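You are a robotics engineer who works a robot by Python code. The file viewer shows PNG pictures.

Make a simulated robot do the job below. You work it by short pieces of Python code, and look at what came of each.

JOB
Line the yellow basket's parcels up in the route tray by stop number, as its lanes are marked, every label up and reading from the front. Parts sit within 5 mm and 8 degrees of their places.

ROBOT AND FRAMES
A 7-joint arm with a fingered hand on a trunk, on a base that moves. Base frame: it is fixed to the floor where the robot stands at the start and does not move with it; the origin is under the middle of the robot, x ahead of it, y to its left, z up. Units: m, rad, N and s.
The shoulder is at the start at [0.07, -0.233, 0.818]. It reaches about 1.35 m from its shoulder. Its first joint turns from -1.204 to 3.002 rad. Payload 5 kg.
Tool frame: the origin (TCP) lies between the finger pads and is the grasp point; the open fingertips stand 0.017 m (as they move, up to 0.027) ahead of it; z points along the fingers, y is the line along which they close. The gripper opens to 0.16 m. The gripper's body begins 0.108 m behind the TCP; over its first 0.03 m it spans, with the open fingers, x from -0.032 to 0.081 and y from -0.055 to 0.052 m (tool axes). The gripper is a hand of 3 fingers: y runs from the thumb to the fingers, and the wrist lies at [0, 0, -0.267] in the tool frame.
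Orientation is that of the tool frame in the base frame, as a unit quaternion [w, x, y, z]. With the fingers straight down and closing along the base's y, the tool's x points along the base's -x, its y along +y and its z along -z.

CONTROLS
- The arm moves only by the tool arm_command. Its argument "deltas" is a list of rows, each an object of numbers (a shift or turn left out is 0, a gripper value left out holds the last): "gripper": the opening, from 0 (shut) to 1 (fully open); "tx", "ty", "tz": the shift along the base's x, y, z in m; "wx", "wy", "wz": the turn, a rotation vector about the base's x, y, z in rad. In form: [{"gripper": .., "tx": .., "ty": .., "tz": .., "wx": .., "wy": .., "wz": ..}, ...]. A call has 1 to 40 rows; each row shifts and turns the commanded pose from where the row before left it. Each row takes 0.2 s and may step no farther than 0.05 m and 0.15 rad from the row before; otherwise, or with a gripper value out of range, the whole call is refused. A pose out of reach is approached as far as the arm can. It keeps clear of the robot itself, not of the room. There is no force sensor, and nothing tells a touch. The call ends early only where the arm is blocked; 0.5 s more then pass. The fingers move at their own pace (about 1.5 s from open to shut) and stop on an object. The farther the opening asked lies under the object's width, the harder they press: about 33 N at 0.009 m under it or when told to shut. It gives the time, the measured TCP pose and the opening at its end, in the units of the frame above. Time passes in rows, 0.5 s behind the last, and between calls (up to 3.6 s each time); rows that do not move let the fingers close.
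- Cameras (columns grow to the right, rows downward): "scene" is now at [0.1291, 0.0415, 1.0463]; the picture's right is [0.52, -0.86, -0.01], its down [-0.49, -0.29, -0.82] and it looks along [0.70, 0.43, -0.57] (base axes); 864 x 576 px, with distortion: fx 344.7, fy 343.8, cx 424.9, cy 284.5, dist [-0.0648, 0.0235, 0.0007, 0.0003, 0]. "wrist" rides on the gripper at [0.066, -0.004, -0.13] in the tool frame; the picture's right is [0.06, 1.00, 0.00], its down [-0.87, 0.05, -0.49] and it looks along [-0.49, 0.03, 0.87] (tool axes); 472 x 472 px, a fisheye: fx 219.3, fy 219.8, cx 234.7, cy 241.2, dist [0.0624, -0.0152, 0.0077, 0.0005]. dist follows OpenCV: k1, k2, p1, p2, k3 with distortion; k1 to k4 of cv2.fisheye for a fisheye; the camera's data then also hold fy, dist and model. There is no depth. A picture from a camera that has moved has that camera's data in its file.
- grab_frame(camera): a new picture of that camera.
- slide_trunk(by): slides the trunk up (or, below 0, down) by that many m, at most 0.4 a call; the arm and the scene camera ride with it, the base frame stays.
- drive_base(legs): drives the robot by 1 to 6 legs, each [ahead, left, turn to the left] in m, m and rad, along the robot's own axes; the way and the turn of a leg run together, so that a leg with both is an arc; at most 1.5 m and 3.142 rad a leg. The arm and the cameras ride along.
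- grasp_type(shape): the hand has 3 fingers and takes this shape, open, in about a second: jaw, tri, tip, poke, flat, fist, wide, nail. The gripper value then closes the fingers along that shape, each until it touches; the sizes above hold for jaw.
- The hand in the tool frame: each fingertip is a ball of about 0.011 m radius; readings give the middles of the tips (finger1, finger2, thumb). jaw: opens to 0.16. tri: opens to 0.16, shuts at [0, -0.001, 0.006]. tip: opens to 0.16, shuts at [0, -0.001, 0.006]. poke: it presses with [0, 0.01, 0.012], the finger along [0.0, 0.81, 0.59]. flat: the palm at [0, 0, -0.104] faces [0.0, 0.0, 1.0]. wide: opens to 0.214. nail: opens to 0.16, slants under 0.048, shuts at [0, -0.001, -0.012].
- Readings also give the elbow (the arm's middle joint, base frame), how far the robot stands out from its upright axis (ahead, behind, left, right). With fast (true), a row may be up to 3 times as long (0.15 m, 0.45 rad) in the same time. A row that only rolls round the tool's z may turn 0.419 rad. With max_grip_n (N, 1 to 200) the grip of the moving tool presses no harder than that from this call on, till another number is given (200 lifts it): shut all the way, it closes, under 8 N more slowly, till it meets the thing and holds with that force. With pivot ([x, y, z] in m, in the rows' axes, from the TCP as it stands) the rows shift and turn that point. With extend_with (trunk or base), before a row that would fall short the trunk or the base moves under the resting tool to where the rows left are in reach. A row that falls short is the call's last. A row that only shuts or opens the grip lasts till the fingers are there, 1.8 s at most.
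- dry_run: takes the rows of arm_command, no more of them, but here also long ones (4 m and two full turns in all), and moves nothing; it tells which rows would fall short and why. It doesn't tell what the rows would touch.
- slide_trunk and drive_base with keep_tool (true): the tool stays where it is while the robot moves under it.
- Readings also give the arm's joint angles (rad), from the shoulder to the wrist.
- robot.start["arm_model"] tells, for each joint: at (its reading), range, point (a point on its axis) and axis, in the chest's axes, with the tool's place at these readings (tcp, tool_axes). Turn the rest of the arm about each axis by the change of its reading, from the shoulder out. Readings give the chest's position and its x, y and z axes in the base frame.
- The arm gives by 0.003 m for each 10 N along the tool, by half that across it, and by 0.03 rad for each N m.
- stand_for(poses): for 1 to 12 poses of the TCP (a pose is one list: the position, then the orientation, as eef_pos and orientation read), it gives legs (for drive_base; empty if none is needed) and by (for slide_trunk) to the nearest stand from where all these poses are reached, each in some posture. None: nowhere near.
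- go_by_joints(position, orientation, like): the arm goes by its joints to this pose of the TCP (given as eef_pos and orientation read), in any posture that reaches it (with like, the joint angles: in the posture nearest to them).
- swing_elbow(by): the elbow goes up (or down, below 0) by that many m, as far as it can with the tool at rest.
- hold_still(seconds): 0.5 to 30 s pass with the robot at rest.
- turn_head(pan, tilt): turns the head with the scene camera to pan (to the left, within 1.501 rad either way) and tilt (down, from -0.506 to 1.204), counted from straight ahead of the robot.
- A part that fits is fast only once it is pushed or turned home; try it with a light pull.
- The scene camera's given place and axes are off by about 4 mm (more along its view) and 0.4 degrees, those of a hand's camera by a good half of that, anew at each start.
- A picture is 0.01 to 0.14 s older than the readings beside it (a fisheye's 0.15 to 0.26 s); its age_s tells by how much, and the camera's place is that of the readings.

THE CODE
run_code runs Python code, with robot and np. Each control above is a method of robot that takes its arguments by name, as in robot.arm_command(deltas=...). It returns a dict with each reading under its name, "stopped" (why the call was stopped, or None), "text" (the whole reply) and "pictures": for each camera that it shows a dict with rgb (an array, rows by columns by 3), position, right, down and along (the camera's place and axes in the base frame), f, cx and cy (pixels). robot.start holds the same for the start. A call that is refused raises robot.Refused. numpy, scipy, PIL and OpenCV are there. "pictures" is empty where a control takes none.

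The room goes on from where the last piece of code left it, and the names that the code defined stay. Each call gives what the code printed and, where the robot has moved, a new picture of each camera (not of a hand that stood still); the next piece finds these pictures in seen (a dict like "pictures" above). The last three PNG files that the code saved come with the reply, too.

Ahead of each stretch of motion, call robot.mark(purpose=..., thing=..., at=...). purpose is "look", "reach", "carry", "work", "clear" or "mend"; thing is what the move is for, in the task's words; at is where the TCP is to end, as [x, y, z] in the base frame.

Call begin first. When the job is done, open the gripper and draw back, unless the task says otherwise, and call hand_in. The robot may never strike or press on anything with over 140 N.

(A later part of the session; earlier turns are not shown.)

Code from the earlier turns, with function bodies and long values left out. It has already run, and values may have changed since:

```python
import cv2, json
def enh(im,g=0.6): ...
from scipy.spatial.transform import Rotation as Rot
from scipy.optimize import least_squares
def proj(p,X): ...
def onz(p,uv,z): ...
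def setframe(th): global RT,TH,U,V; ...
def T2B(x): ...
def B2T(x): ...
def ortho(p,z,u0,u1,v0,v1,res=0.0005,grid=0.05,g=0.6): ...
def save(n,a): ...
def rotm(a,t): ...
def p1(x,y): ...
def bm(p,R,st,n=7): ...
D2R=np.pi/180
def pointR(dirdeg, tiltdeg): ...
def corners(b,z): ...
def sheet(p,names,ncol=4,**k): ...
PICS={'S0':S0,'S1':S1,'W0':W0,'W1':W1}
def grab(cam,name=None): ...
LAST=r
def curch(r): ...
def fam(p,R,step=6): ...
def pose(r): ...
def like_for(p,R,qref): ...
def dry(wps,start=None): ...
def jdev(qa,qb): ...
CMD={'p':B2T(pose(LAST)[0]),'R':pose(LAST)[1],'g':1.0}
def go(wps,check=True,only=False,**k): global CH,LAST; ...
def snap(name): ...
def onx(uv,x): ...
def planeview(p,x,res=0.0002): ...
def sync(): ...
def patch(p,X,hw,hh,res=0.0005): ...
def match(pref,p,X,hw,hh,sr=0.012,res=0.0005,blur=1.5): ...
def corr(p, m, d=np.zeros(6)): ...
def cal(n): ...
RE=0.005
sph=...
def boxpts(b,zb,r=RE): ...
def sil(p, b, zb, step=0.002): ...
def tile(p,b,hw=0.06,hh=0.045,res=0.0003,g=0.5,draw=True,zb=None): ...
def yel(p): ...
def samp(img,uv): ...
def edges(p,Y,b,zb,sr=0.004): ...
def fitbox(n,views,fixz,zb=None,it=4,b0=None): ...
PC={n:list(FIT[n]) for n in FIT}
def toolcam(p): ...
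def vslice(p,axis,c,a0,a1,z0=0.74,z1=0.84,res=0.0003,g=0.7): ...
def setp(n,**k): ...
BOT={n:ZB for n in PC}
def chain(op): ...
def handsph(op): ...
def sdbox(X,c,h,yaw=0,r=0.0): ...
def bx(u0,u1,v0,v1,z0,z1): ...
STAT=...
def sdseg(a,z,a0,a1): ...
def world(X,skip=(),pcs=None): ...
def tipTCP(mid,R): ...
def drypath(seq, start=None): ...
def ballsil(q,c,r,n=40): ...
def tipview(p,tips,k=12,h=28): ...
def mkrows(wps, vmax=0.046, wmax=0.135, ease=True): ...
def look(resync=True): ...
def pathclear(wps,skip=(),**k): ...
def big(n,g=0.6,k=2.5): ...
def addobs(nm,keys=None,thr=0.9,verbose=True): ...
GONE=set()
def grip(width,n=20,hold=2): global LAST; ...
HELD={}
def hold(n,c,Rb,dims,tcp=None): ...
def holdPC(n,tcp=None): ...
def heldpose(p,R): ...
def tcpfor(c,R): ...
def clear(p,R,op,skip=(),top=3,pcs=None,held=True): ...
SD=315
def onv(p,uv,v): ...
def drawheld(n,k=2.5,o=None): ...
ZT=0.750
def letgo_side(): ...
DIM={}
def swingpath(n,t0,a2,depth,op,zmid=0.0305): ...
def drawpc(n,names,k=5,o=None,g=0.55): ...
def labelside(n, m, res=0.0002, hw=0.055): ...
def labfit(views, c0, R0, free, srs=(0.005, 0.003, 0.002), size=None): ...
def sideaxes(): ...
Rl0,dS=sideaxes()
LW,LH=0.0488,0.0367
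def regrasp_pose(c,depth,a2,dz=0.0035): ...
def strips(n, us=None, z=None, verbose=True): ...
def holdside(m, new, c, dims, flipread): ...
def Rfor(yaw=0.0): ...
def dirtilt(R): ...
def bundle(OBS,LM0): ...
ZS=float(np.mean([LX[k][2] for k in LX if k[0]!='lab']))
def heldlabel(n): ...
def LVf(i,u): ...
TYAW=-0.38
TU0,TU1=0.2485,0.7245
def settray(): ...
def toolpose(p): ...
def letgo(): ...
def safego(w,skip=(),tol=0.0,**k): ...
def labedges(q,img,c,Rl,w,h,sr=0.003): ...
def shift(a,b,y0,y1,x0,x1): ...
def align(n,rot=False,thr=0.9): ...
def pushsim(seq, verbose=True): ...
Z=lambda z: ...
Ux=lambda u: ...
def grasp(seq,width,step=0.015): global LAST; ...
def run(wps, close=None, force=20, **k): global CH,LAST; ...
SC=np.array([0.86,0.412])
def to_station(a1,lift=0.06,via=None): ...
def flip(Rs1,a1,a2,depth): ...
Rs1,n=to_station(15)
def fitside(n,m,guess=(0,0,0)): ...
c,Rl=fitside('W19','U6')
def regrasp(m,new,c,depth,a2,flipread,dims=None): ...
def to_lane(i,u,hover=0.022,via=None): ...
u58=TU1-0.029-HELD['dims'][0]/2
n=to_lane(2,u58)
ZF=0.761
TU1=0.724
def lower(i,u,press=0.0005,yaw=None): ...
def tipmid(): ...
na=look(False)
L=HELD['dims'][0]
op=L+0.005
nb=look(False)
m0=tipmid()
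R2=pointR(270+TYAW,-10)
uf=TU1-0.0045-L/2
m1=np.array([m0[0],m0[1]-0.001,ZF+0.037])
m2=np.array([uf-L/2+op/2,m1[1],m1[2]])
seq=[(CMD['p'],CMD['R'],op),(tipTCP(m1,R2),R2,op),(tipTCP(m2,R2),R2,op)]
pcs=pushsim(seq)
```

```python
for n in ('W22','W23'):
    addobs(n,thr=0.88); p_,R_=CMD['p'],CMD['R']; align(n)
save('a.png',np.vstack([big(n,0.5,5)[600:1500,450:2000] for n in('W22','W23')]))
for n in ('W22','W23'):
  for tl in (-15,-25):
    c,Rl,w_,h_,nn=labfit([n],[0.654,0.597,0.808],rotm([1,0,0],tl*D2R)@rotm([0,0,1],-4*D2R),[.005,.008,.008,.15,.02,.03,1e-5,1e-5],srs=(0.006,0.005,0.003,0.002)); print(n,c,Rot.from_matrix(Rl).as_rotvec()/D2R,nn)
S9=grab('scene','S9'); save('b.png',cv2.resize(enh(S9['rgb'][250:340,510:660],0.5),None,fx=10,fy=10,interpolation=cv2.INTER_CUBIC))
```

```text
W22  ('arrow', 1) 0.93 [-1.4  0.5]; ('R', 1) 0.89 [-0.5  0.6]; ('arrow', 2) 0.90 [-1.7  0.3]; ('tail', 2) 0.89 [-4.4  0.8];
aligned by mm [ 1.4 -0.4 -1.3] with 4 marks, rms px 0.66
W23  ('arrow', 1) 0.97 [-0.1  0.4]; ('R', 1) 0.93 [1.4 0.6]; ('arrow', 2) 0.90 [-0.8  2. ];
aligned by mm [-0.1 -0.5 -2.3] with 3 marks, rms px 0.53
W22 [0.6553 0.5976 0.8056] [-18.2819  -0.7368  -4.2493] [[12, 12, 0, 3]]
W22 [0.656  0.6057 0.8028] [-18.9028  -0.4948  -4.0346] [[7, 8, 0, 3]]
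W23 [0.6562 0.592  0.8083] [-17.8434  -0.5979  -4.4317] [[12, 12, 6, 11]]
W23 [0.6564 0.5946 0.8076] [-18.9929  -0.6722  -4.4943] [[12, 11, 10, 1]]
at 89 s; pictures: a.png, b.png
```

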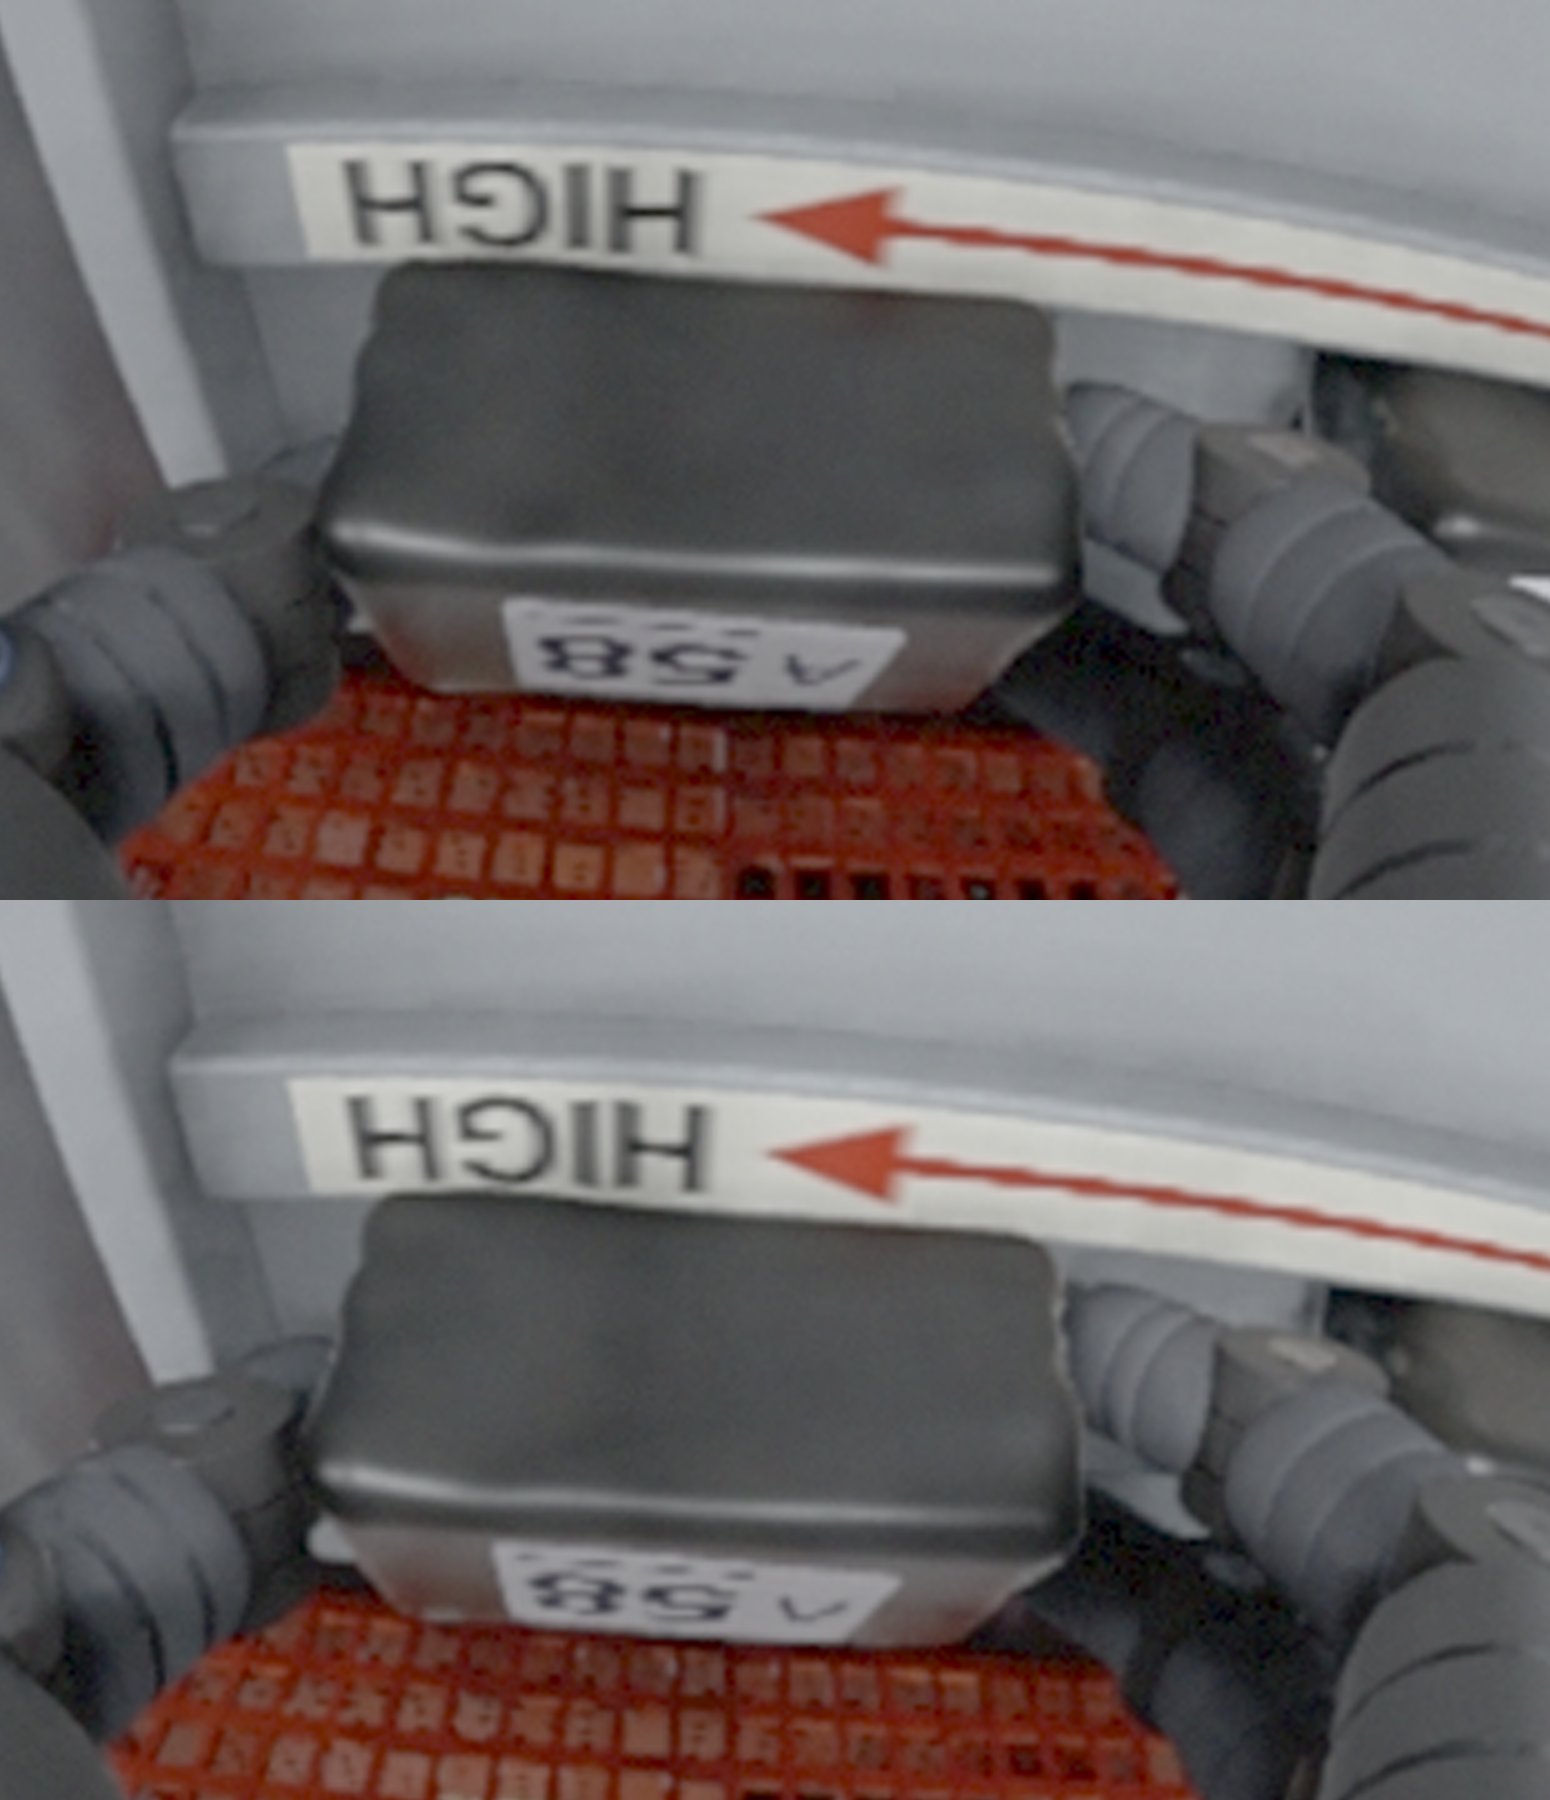

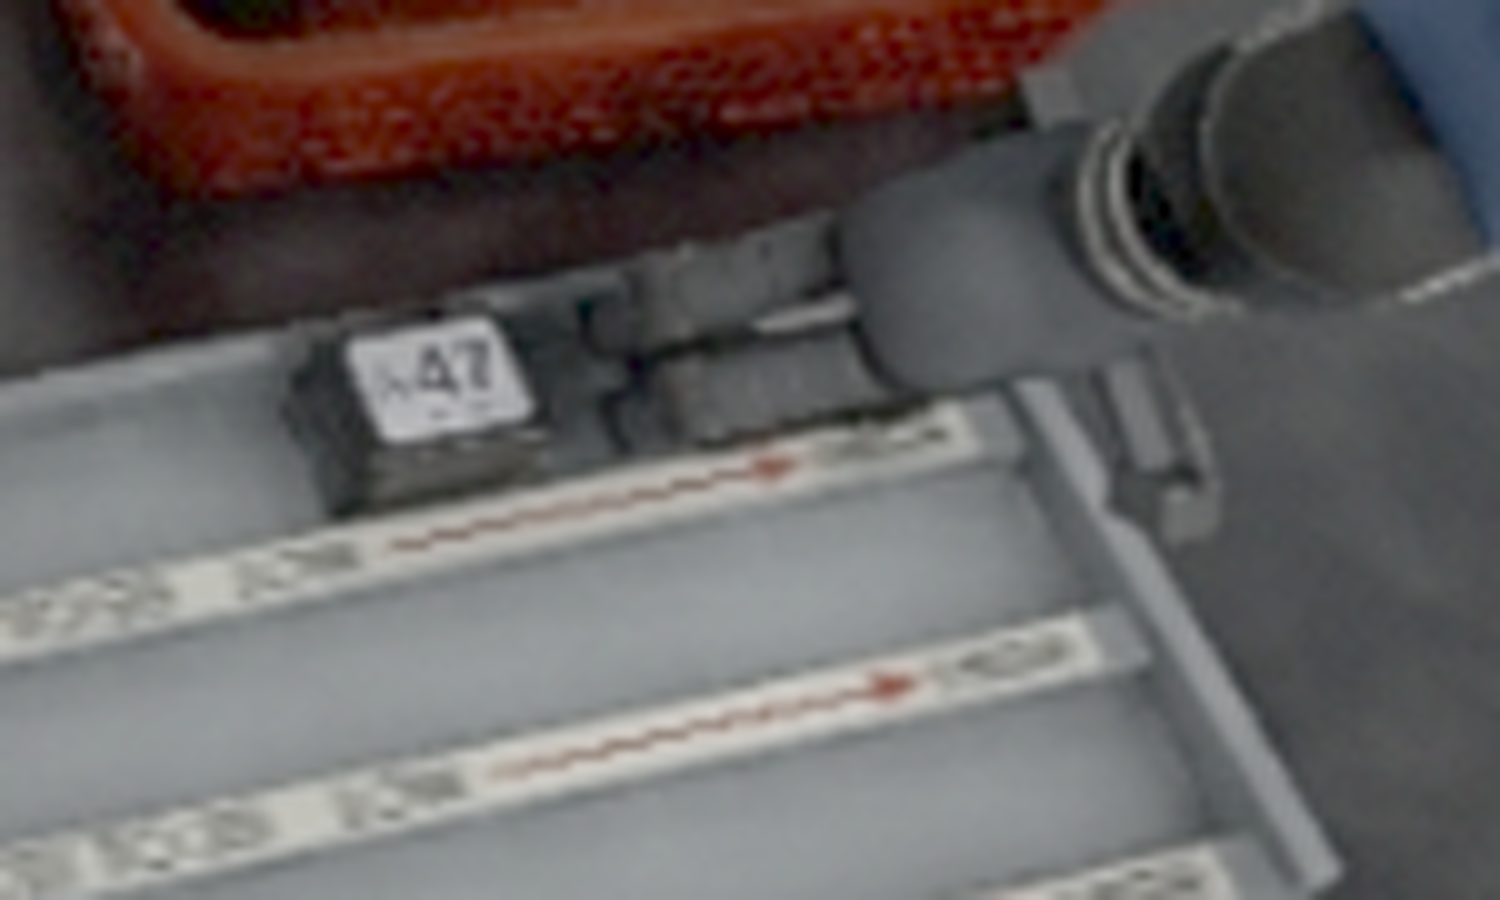

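```python
def drawbox(n,c,Rb,dims,k=5,o=None,col=(0,255,255),r=RE,sharp=False):
    o=big(n,0.5,k) if o is None else o; q=cal(n); dims=np.array(dims); f=lambda P:(((proj(q,T2B(P))+0.5)*k-0.5)*16).astype(np.int32)
    C=np.array([[a,b,e] for a in(-1,1) for b in(-1,1) for e in(-1,1)])
    P=c+((C*(dims/2-r))[:,None]+r*sph[None]).reshape(-1,3)@Rb.T
    cv2.polylines(o,[cv2.convexHull(f(P))],True,col,1,cv2.LINE_AA,4)
    t=np.linspace(-1,1,12)
    for sg in(-1,1): cv2.polylines(o,[f(c+np.c_[t*(dims[0]/2-r),np.full(12,sg*(dims[1]/2-0.3*r)),np.full(12,dims[2]/2-0.3*r)]@Rb.T)],False,col,1,cv2.LINE_AA,4)
    return o
def drawlab(n,c,Rl,k=5,o=None):
    q=cal(n); t=np.linspace(-1,1,10); P=np.r_[np.c_[t,-np.ones(10)],np.c_[np.ones(10),t],np.c_[-t,np.ones(10)],np.c_[-np.ones(10),-t]]*[LW/2,LH/2]
    cv2.polylines(o,[(((proj(q,T2B(c+P@Rl[:,:2].T))+0.5)*k-0.5)*16).astype(np.int32)],True,(255,255,0),1,cv2.LINE_AA,4); return o
def labcorners(n,px,k,off): return (np.array(px,float)+off+0.5)/k-0.5
# label corners in the enlarged picture W23 (front-right, front-left, back-left, back-right as seen from the front)
uv=labcorners('W23',[(490,1541-900),(905,1573-900),(850,1642-900),(510,1622-900)],5,[450,600])
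Pl=np.array([[1,-1],[-1,-1],[-1,1],[1,1]])*[LW/2,LH/2]
def f(x):
    Rl=Rot.from_rotvec(x[3:]).as_matrix(); return (proj(cal('W23'),T2B(x[:3]+Pl@Rl[:,:2].T))-uv).ravel()
o=least_squares(f,[0.656,0.593,0.808,-0.3,0,-0.07]); print(o.x[:3],o.x[3:]/D2R,o.fun.round(2))
c1,Rl=labfit(['W21'],[0.6532,0.5868,0.8252],rotm([0,0,1],-4.5*D2R),[.004,.004,.004,.06,.02,.03,1e-5,1e-5],srs=(0.003,0.002))[:2]; print('W21',c1,Rot.from_matrix(Rl).as_rotvec()/D2R)
ims=[]
for th in (-13.5,-18):
    Rb=rotm([1,0,0],th*D2R)@rotm([0,0,1],-0.5*D2R); D_,H_=0.054,0.043
    corner=np.array([0.6555,0.5535,0.7723+0.0035*np.tan(-th*D2R)]); c=corner+Rb@[0,D_/2,H_/2]
    o=drawbox('W23',c,Rb,[0.087,D_,H_]); ims.append(o[750:1450,600:1700]); print(th,c,'back corner',corner+Rb@[0,D_,0])
o=drawbox('W21',c1-Z(0.0215)+[0,-0.001,0],rotm([0,0,1],-0.8*D2R),[0.087,0.054,0.043]); drawlab('W21',c1,Rl,o=o); ims.append(o[750:1450,600:1700])
o=drawbox('W14',np.array([0.5297,0.5873,0.782]),rotm([0,0,1],-0.8*D2R),[0.063,0.054,0.0434]); ims.append(o[750:1450,600:1700])
save('a.png',np.vstack([np.hstack(ims[:2]),np.hstack(ims[2:])]))
```

```text
[0.6561 0.5918 0.8086] [-17.5302  -0.4047  -2.8161] [-0.54  0.16  0.59 -0.24 -0.95  0.27  0.9  -0.19]
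W21 [0.6532 0.587  0.8254] [ 0.6088  0.1297 -5.0346]
-13.5 [0.6557 0.5848 0.7877] back corner [0.656  0.606  0.7605]
-18 [0.6557 0.5858 0.7855] back corner [0.656  0.6049 0.7568]
at 89 s; pictures: none, as the robot has not moved
```

View /workdir/runs/start0/a.png

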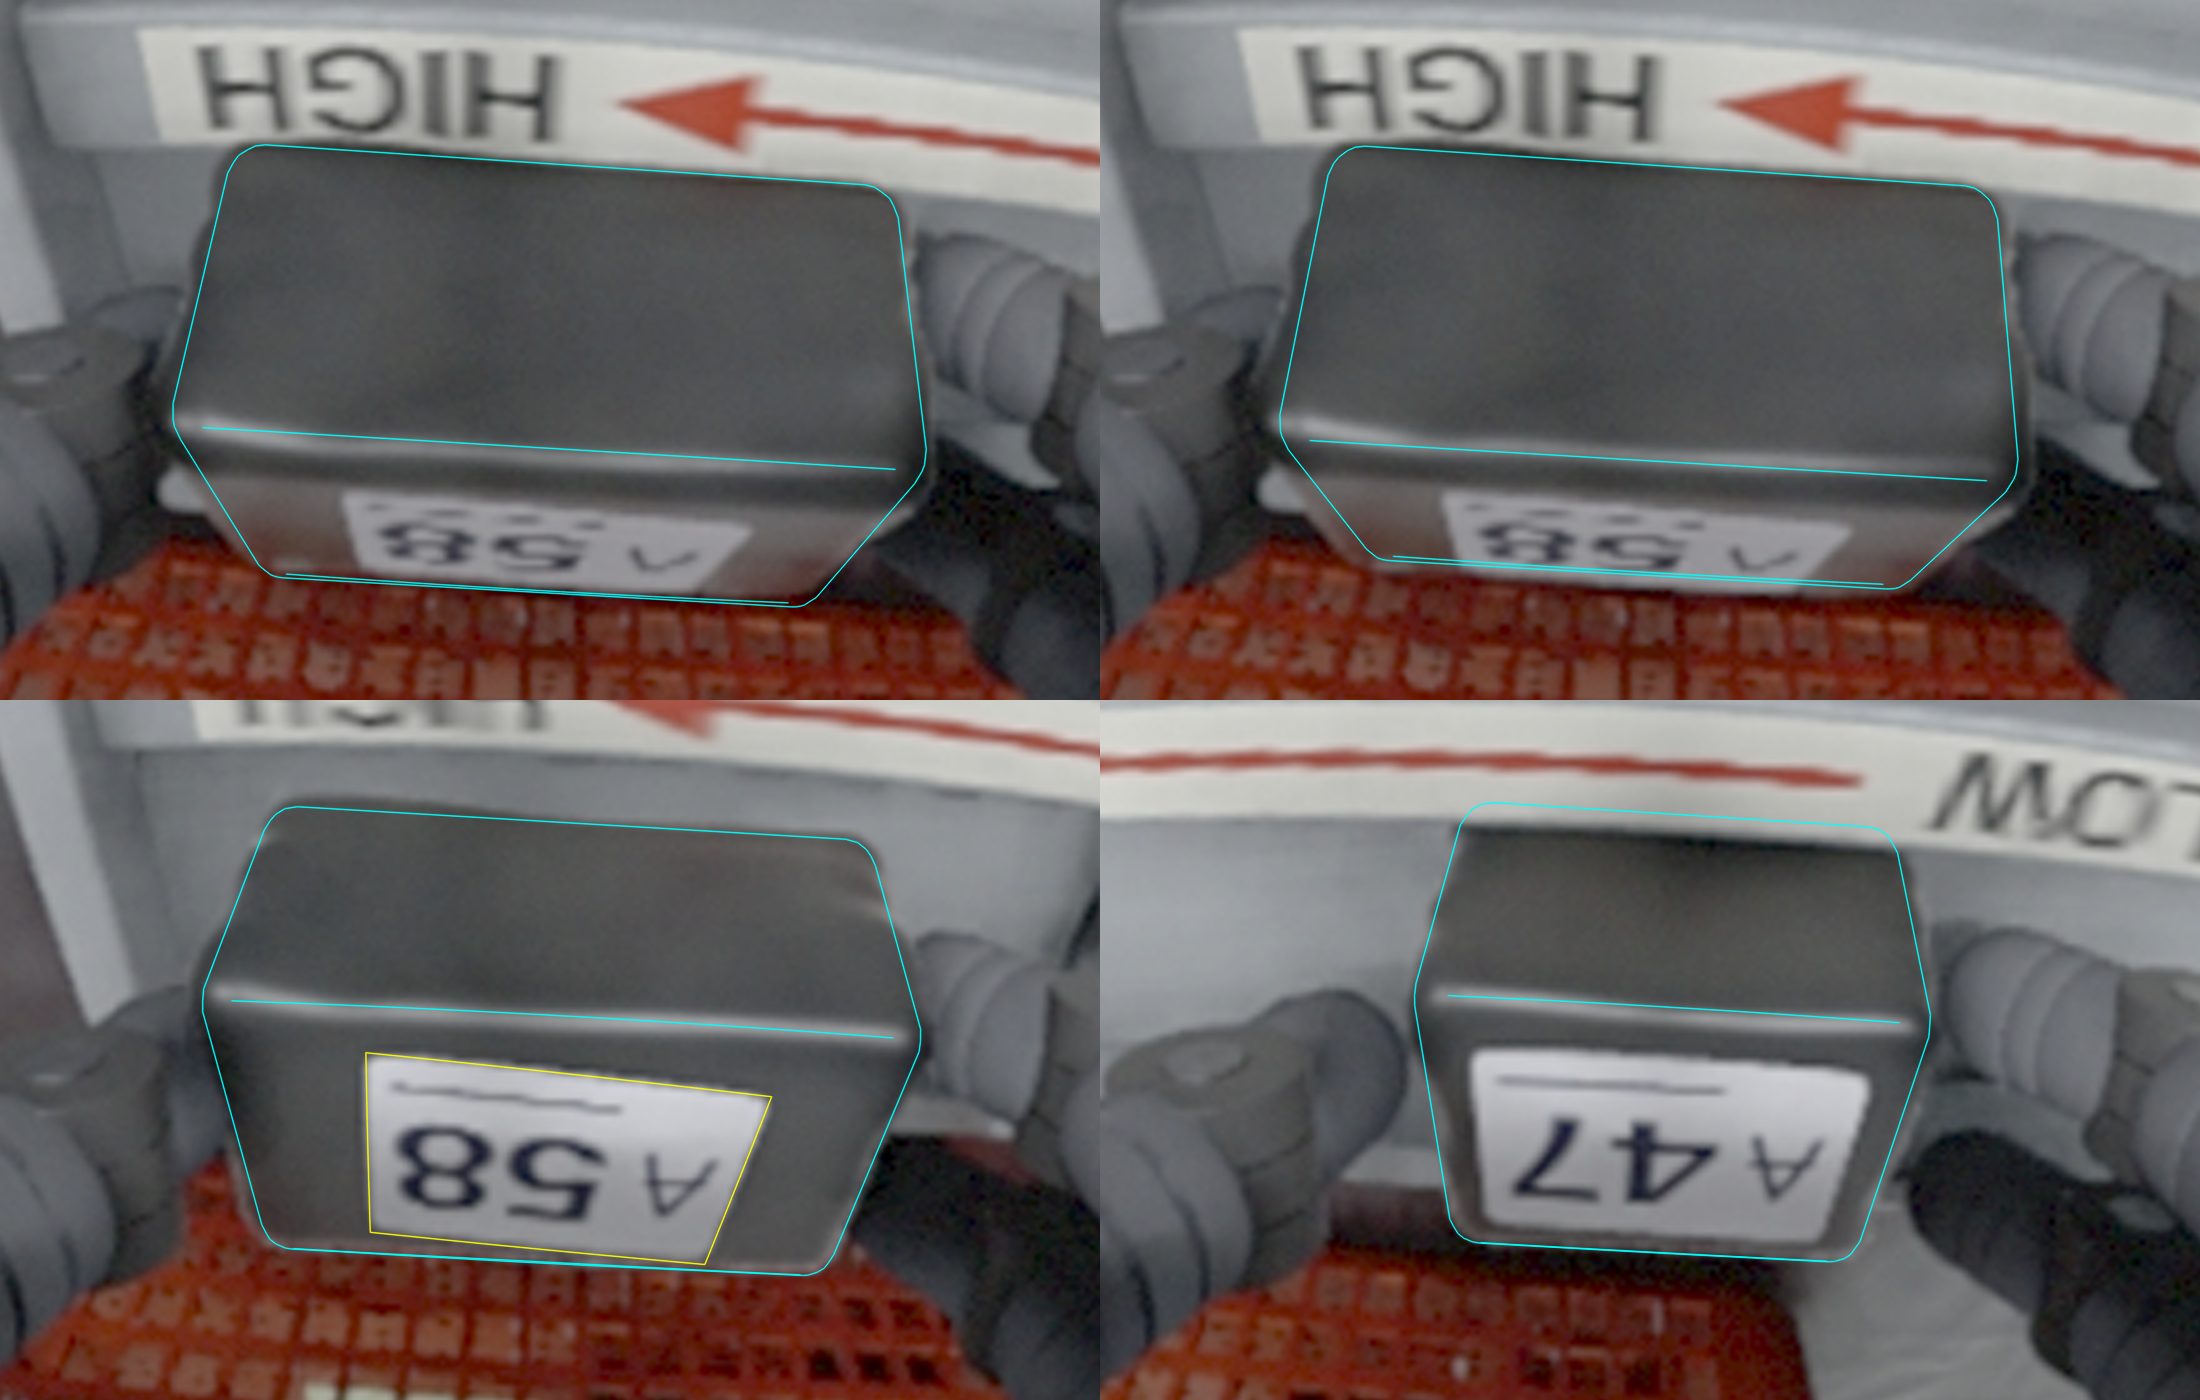

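```python
ZF=0.7603; settray(); STAT['endR']=bx(TU1,TU1+0.011,0.377,0.63,ZF,0.7843); STAT['endL']=bx(TU0-0.011,TU0,0.377,0.63,ZF,0.7843); STAT['back']=bx(TU0-0.011,TU1+0.011,0.6175,0.63,ZF,0.7843); BOT[47]=ZF
LW,LH=0.0484,0.0363
th=-14.5; Rb=rotm([1,0,0],th*D2R)@rotm([0,0,1],-0.5*D2R); D_,H_=0.054,0.044
cP=np.array([0.656,0.5535,0.7732])+Rb@[0,D_/2,H_/2]
Rg=pointR(269.5,14.5); mg=cP+Rb@[0,0,H_/2-0.0065]; m0=tipmid(); print(m0,mg)
PC.pop(58)
R1=pointR(269.5,-4)
w=[(tipTCP((m0+mg)/2+Z(0.002),R1),R1,None),(tipTCP(mg,Rg),Rg,0.093)]
robot.mark(purpose='mend',thing='parcel 58, caught on the divider',at=T2B(w[-1][0]).round(3).tolist())
safego(w,ease=False); n=look(); addobs(n,thr=0.85); align(n)
save('a.png',drawbox(n,cP,Rb,[0.087,D_,H_],k=4)[300:1500,250:1650])
c1,Rl=labfit([n],cP+Rb@[0,0.0025,H_/2],Rb@rotm([0,0,1],-4.1*D2R),[.004,.004,.004,.06,.02,.03,1e-5,1e-5])[:2]; print(c1,(c1-cP)@Rb,Rot.from_matrix(Rl).as_rotvec()/D2R)
```

```text
[0.6521 0.5813 0.7884] [0.6562 0.589  0.8027]
clear ([(3.8, 'div3', 'f10', 0), (4.5, 'endR', 'th0', 0), (8.8, 'back', 'f20', 5), (13.4, 'trayfloor', 'f10', 0)], 6)
t 90.9 rows 6 at [0.6585 0.5918 0.8087] err mm [2.2 1.3 0.3] deg [0.2 0.3 0.2] grip 0.0921 q [ 1.34  1.34 -2.12  1.48 -1.03  0.1   0.35] elbow [0.71 0.37 1.46] 
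W24 tcp by camera [0.6569 0.5909 0.8078] off mm [ 0.6  0.4 -0.5] deg [0.37 0.45 0.06]
W24  ('LOW', 1) 0.96 [-2.4 -1.6]; ('arrow', 1) 0.97 [ 1.2 -1.6]; ('R', 1) 0.95 [ 1.9 -1.5]; ('LOW', 2) 0.92 [-0.8 -0.4]; ('arrow', 2) 0.94 [ 1.1 -0.7]; ('R', 2) 0.87 [ 2.  -0.8]; ('tail', 1) 0.98 [-2.1 -1.7]; ('tail', 2) 0.93 [-1.1 -0.3];
aligned by mm [-1.3  0.3 -2.3] with 8 marks, rms px 0.33
[0.6563 0.5942 0.8065] [0.     0.0041 0.0204] [-17.4353  -0.6645  -4.2365]
at 91 s; pictures: scene, wrist, a.png
```

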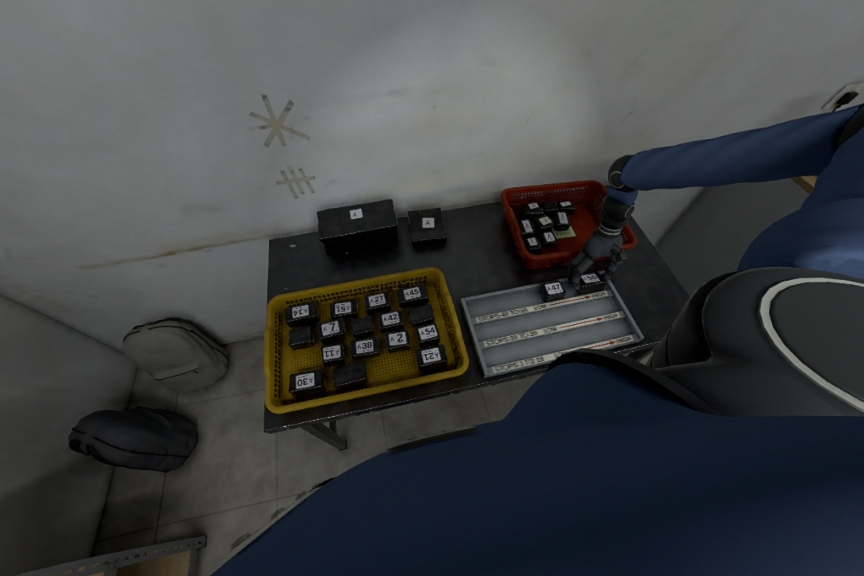

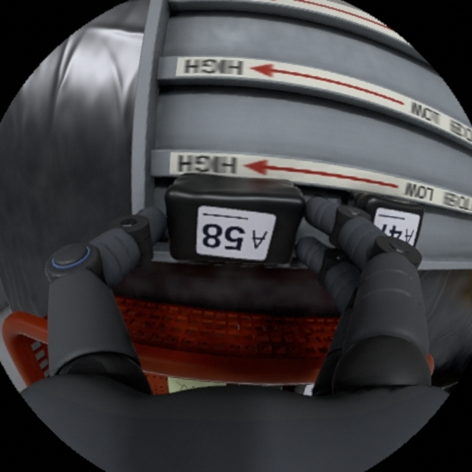

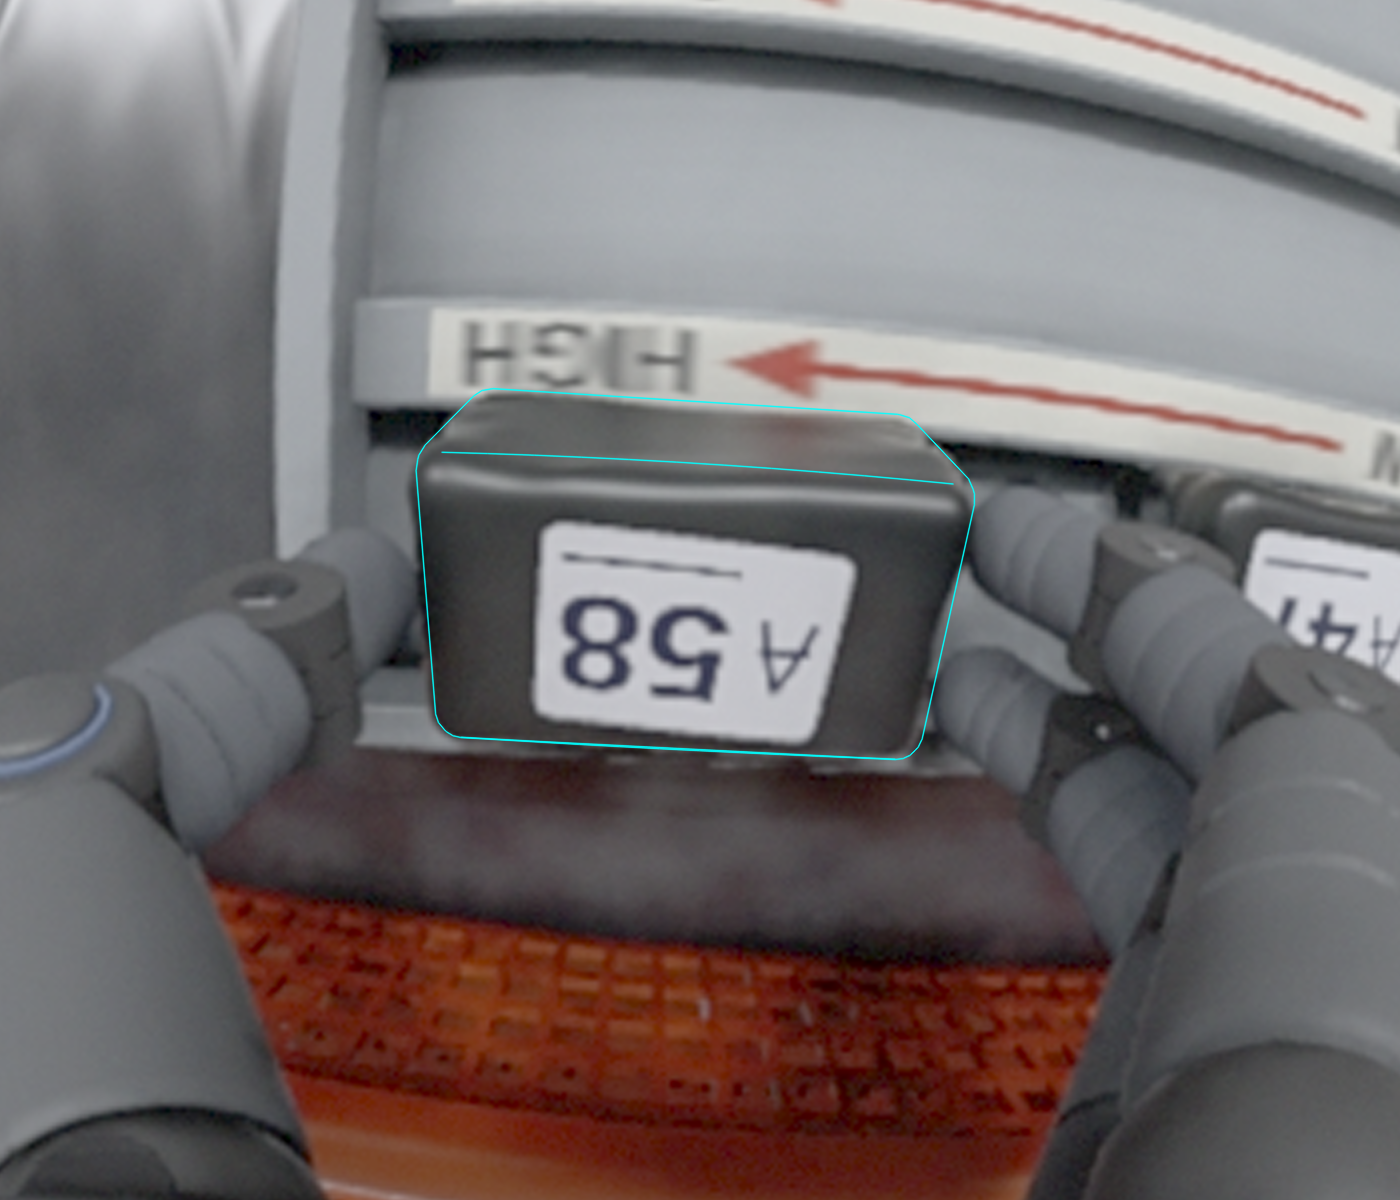

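```python
ZF=0.7595; settray(); STAT['endR']=bx(TU1,TU1+0.011,0.377,0.63,ZF,0.7843); STAT['endL']=bx(TU0-0.011,TU0,0.377,0.63,ZF,0.7843); STAT['back']=bx(TU0-0.011,TU1+0.011,0.6175,0.63,ZF,0.7843); BOT[47]=ZF
Rb=rotm([1,0,0],-17.4*D2R)@rotm([0,0,1],-0.4*D2R); H_=0.0437; cP=c1-Rb@[0,0.0025,H_/2]
Rg=pointR(269.6,17); pg=tipTCP(cP+Rb@[0,0,H_/2-0.0062],Rg); print((pg-CMD['p'])*1000)
r=run([(pg,Rg,None)],close=0.076)
hold(58,cP,Rb,(0.085,0.053,H_))
Rf=Rfor(TYAW); uf=TU1-0.0045-0.0425
p1=tcpfor([0.66,LVf(2,0.66)+0.0003,ZS+0.005+H_/2],Rf); p2=tcpfor([uf,LVf(2,uf)+0.0003,ZS+0.003+H_/2],Rf)
w=[(p1,Rf,None),(p2,Rf,None,0.012)]; print(pathclear(w,ease=False)); go(w,ease=False); n=look(); addobs(n,thr=0.85); align(n)
def gapview(n,i,res=0.00015,hw=0.075):
    c,Rb=heldpose(*toolpose(n)); u0,v1=c[0]-hw,LVf(i,c[0])+0.06
    o=ortho(cal(n),ZS,u0,c[0]+hw,v1-0.115,v1,res=res,grid=0.01,g=0.55); q=cal(n); dims=HELD['dims']+[0.003,0.001,0]
    f=lambda P:(lambda X:(np.c_[(X[:,0]-u0)/res,(v1-X[:,1])/res]*16).astype(np.int32))(B2T(onz(q,proj(q,T2B(P)),ZS)))
    C=np.array([[a,b,e] for a in(-1,1) for b in(-1,1) for e in(-1,1)]); P=c+((C*(dims/2-RE))[:,None]+RE*sph[None]).reshape(-1,3)@Rb.T
    cv2.polylines(o,[cv2.convexHull(f(P))],True,(0,255,255),1,cv2.LINE_AA,4)
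    t=np.linspace(-1,1,2); cv2.polylines(o,[f(c+np.c_[t*(dims[0]/2-RE),np.full(2,-(dims[1]/2-0.0015)),np.full(2,dims[2]/2-0.0015)]@Rb.T)],False,(0,255,255),1,cv2.LINE_AA,4)
    cv2.polylines(o,[f(np.array([[u,LVf(i,u)-0.029,ZS] for u in(u0,u0+2*hw)]))],False,(255,0,255),1,cv2.LINE_AA,4)
    print('held centre',c.round(4),'off lane middle mm',round((c[1]-LVf(i,c[0]))*1000,1),'bottom over divider mm',round((c[2]-dims[2]/2-ZS)*1000,1)); return o
save('a.png',gapview(n,2)); heldlabel(n)
```

```text
[0.7493 0.4938 1.3215]
t 92.7 rows 3 at [0.659  0.5913 0.8099] grip 0.0817 tips [[15.4, 51.6, 5.9], [-14.8, 52.5, 5.7], [0.7, -53.3, 4.8]] q [ 1.34  1.3  -2.12  1.43 -1.09  0.13  0.35] 
held 58 centre in tool mm [ 0.1 -0.  21.4] dims [0.085  0.053  0.0437]
([(0.4, 'div3', 'held', 0), (1.7, 'trayfloor', 'held', 0), (3.3, 'back', 'held', 2), (4.3, 'endR', 'held', 4)], 5)
t 94.2 rows 5 at [0.6784 0.588  0.8233] err mm [1.4 0.7 4.5] deg [-0.4 -0.4 -0. ] grip 0.0816 q [ 1.32  1.51 -2.08  1.64 -0.82 -0.08  0.32] elbow [0.75 0.28 1.48] 
W25 tcp by camera [0.6781 0.5857 0.8209] off mm [ 1.1 -1.6  2. ] deg [-0.34 -0.4  -0.2 ]
W25  ('arrow', 1) 0.97 [ 0.1 -0.1]; ('R', 1) 0.94 [-0.3  0. ]; ('LOW', 2) 0.93 [-0.8 -0.4]; ('arrow', 2) 0.93 [ 0.1 -0.4]; ('R', 2) 0.89 [ 0.4 -0.5]; ('tail', 1) 0.98 [-1.  -0.4]; ('tail', 2) 0.93 [-1.3 -0.4];
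aligned by mm [-0.   0.3 -0.3] with 7 marks, rms px 0.33
held centre [0.6783 0.5859 0.7991] off lane middle mm -1.2 bottom over divider mm 4.7
label at [0.6793 0.5893 0.8206] off model mm [ 1.2  3.6 -0.6] turn deg [ 0.4 -0.2 -4.3] [[12, 12, 12, 12]]
at 94 s; pictures: scene, wrist, a.png
```

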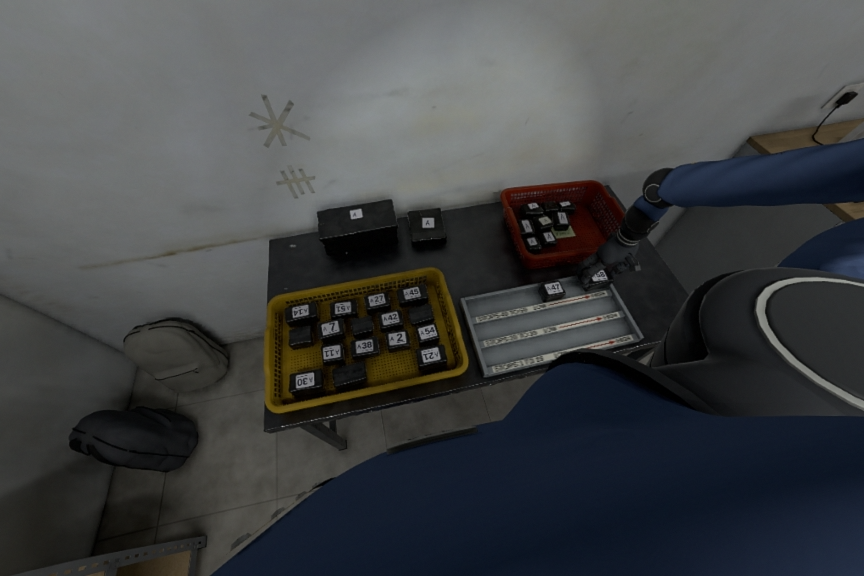

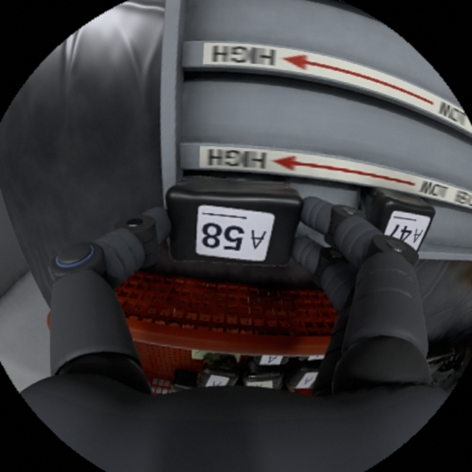

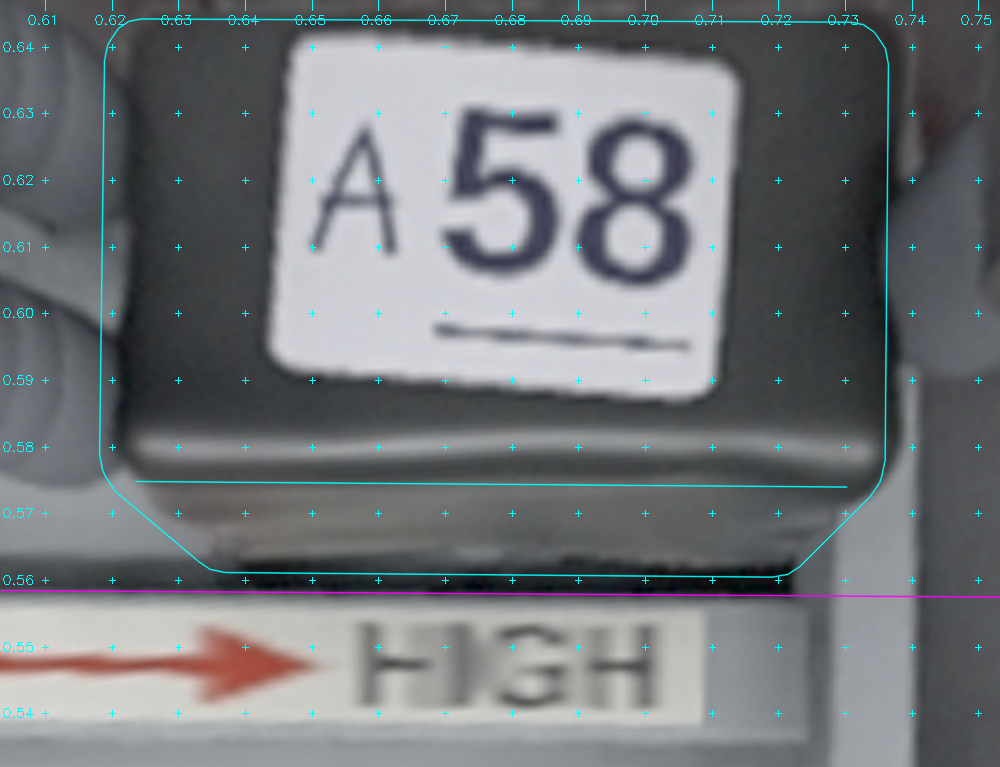

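```python
def LVf(i,u): return 0.5485-0.0066*(u-0.5)-0.0799*(2-i)+0.0393
def nudgeheld(d): HELD['c']=HELD['c']+np.array(d)@(RT.T@CMD['R'])
nudgeheld([0.0014,0.001,-0.0005])
def lower(i,u,press=0.0003):
    Rf=Rfor(TYAW); pf=tcpfor([u,LVf(i,u),ZF+HELD['dims'][2]/2-press],Rf); print('to go mm',((pf-CMD['p'])*1000).round(1))
    d=pf-CMD['p']; top=ZS-ZF+0.002
    w=[(np.array([pf[0],pf[1],max(CMD['p'][2]-0.003,pf[2]+top) if CMD['p'][2]>pf[2]+top else CMD['p'][2]]),Rf,None,0.012)]
    if np.hypot(*d[:2])>0.001: w+=[None]
    w+=[(pf,Rf,None,0.007)]
    print(pathclear([x for x in w if x],ease=False)); run(w)
def gray(n): return PICS[n]['rgb'].mean(2).astype(np.float32)
lower(2,uf); na=look(False); ca,Rl=heldlabel(na)
assert abs(Rot.from_matrix(Rl).as_rotvec()[0])<0.06
grip(0.091); nb=look(False); print('label shift px',shift(gray(na),gray(nb),208,258,200,274)); addobs(nb,thr=0.85); align(nb); cb,Rl=heldlabel(nb)
save('a.png',gapview(nb,2))
```

```text
to go mm [ -2.5  -0.4 -17.5]
([(-0.3, 'trayfloor', 'held', 3), (0.4, 'div3', 'held', 1), (1.2, 'endR', 'th0', 3), (4.0, 'back', 'held', 0)], 4)
t 95.5 rows 5 at [0.6759 0.5864 0.8045] grip 0.0817 tips [[15.4, 51.6, 5.9], [-14.8, 52.5, 5.7], [0.7, -53.3, 4.8]] q [ 1.29  1.49 -2.09  1.62 -0.76 -0.06  0.32] 
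W26 tcp by camera [0.6748 0.5859 0.8034] off mm [-0.8  0.3  0.4] deg [-0.01  0.31 -0.16]
label at [0.676  0.5892 0.8035] off model mm [-0.2  2.3  0.2] turn deg [ 0.4  0.6 -4.3] [[12, 12, 12, 12]]
t 96.4 grip 0.0901 tips [[0.0144, 0.0564, 0.0055], [-0.0146, 0.0558, 0.0062], [0.0, -0.0566, 0.0049]] 
W27 tcp by camera [0.6756 0.5859 0.8053] off mm [-0.   0.4  2.3] deg [ 0.25  0.26 -0.09]
label shift px (array([ 0.15, -1.65]), 0.989)
W27  ('arrow', 1) 0.97 [ 0.6 -1.2]; ('R', 1) 0.93 [ 0.8 -1. ]; ('LOW', 2) 0.92 [-1.7 -1.1]; ('arrow', 2) 0.93 [ 0.4 -0.8]; ('R', 2) 0.88 [ 1.3 -0.8]; ('tail', 2) 0.91 [-2.1 -1.1];
aligned by mm [-0.7  0.9 -1.2] with 6 marks, rms px 0.41
label at [0.6761 0.5895 0.8032] off model mm [-0.9  2.5 -2. ] turn deg [ 0.5  0.2 -4.2] [[12, 12, 12, 12]]
held centre [0.6762 0.588  0.7821] off lane middle mm 1.3 bottom over divider mm -12.3
at 96 s; pictures: scene, wrist, a.png
```

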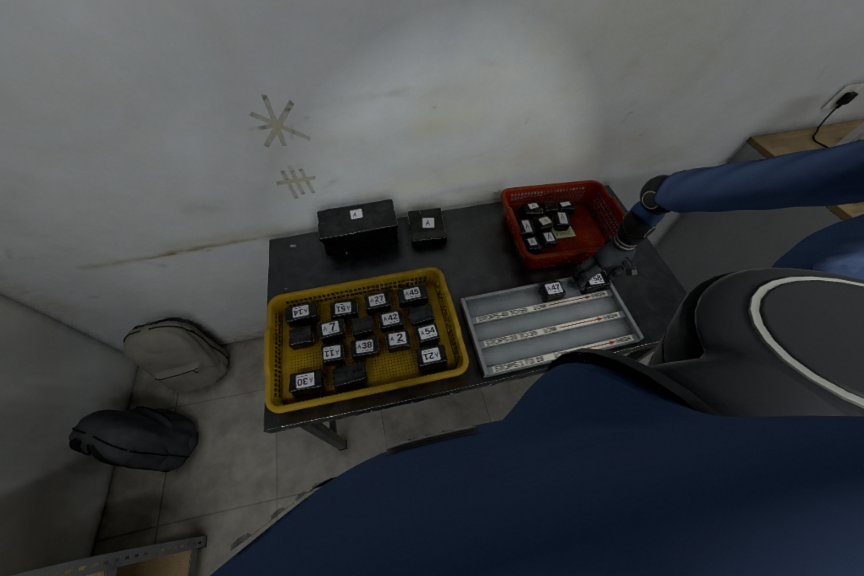

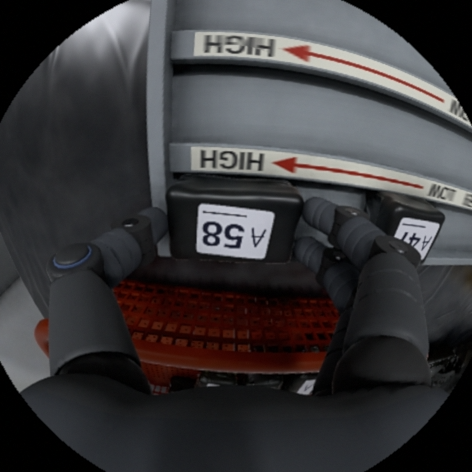

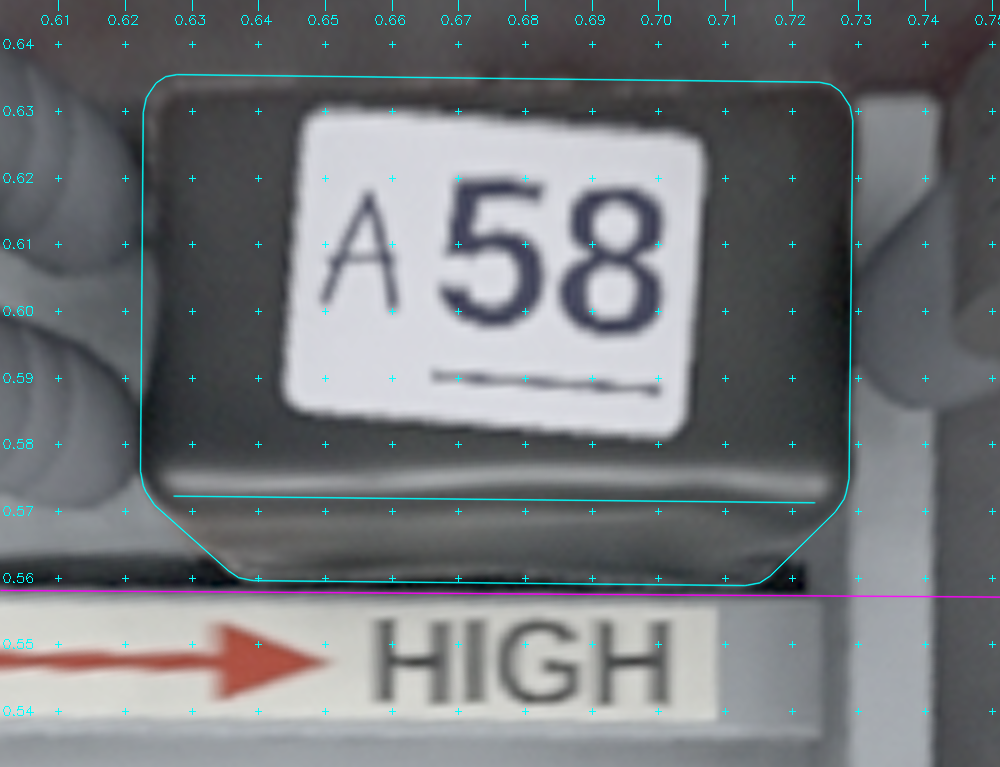

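```python
letgo(); PC[58]=[0.676,0.587,-0.4,0.085,0.052,0.8032]; PC[47]=[0.5297,0.587,-0.8,0.061,0.052,0.8037]
for n,L in {14:0.095,51:0.0805,27:0.0745,45:0.093,7:0.072,42:0.0705,11:0.060,38:0.077,2:0.0655,54:0.059,30:0.089,21:0.0815,'U1':0.063,'U2':0.0605,'U3':0.070,'U5':0.0865}.items(): setp(n,L=L)
setp('U5',top=0.783); setp('U1',top=0.792); setp('U2',top=0.7825); setp('U3',top=0.782)
b=PC['U5']; Rp=pointR(270+b[2],15); pg=tipTCP([b[0],b[1]+0.003,b[5]-0.009],Rp); p0=CMD['p']
robot.mark(purpose='clear',thing='parcel 58',at=T2B(p0+Z(0.04)).round(3).tolist())
w=[(p0+Z(0.04),CMD['R'],None,0.03),(p0+[-0.06,-0.015,0.07],pointR(270,0),None),((0.1,0.49,0.875),pointR(271,8),0.090),(pg+[0.025,0,0.075],Rp,None),(pg+[0.003,0,0.045],Rp,None,0.03)]
robot.mark(purpose='reach',thing="thin label-down parcel in the basket's front row",at=T2B(pg).round(3).tolist())
safego(w,tol=0.5); n=look(); addobs(n); align(n)
VW=[(cal(m),yel(PICS[m]),w_) for m,w_ in (('S0',1.2),('S1',1.2),('S2',1.2),('W6',0.7),('W7',0.7),('W8',0.7),('W15',0.7),(n,0.6))]
for m in ('U5',):
    b0=list(PC[m]); b0[3]+=0.003; b,sd,k=fitbox(m,VW,False,b0=b0); print(m,b,sd,k)
save('a.png',sheet(cal(n),['U5',30,11,38,'U2',7,21,2])); save('b.png',big(n))
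```

```text
clear ([(3.9, 58, 'th0', 0), (12.1, 'endR', 'th0', 0), (12.7, 30, 'f20', 22), (17.6, 'back', 'f20', 0)], 23)
t 102.1 rows 23 at [-0.1222  0.4701  0.8256] err mm [2.3 0.3 1. ] deg [-0.2 -0.2 -0.2] grip 0.0907 q [ 1.23  0.33 -1.92  1.83 -1.2  -0.16  1.62] elbow [0.26 0.64 1.32] 
W28 tcp by camera [-0.1242  0.4694  0.8261] off mm [ 0.3 -0.4  1.5] deg [-0.2  -0.07 -0.11]
W28  ('lab', 7) 0.95 [ 0.1 -0.3]; ('lab', 11) 0.93 [ 1.2 -0.7]; ('lab', 38) 0.96 [ 0.5 -0.6]; ('lab', 54) 0.98 [ 0.4 -0.7];
aligned by mm [-0.5  0.5  0.1] with 4 marks, rms px 0.28
U5 [-0.1268  0.4661  2.5112  0.0915  0.0529  0.7823] [0.0004 0.0007 0.6013 0.001  0.0011 0.0006] 96
at 102 s; pictures: scene, wrist, a.png, b.png
```

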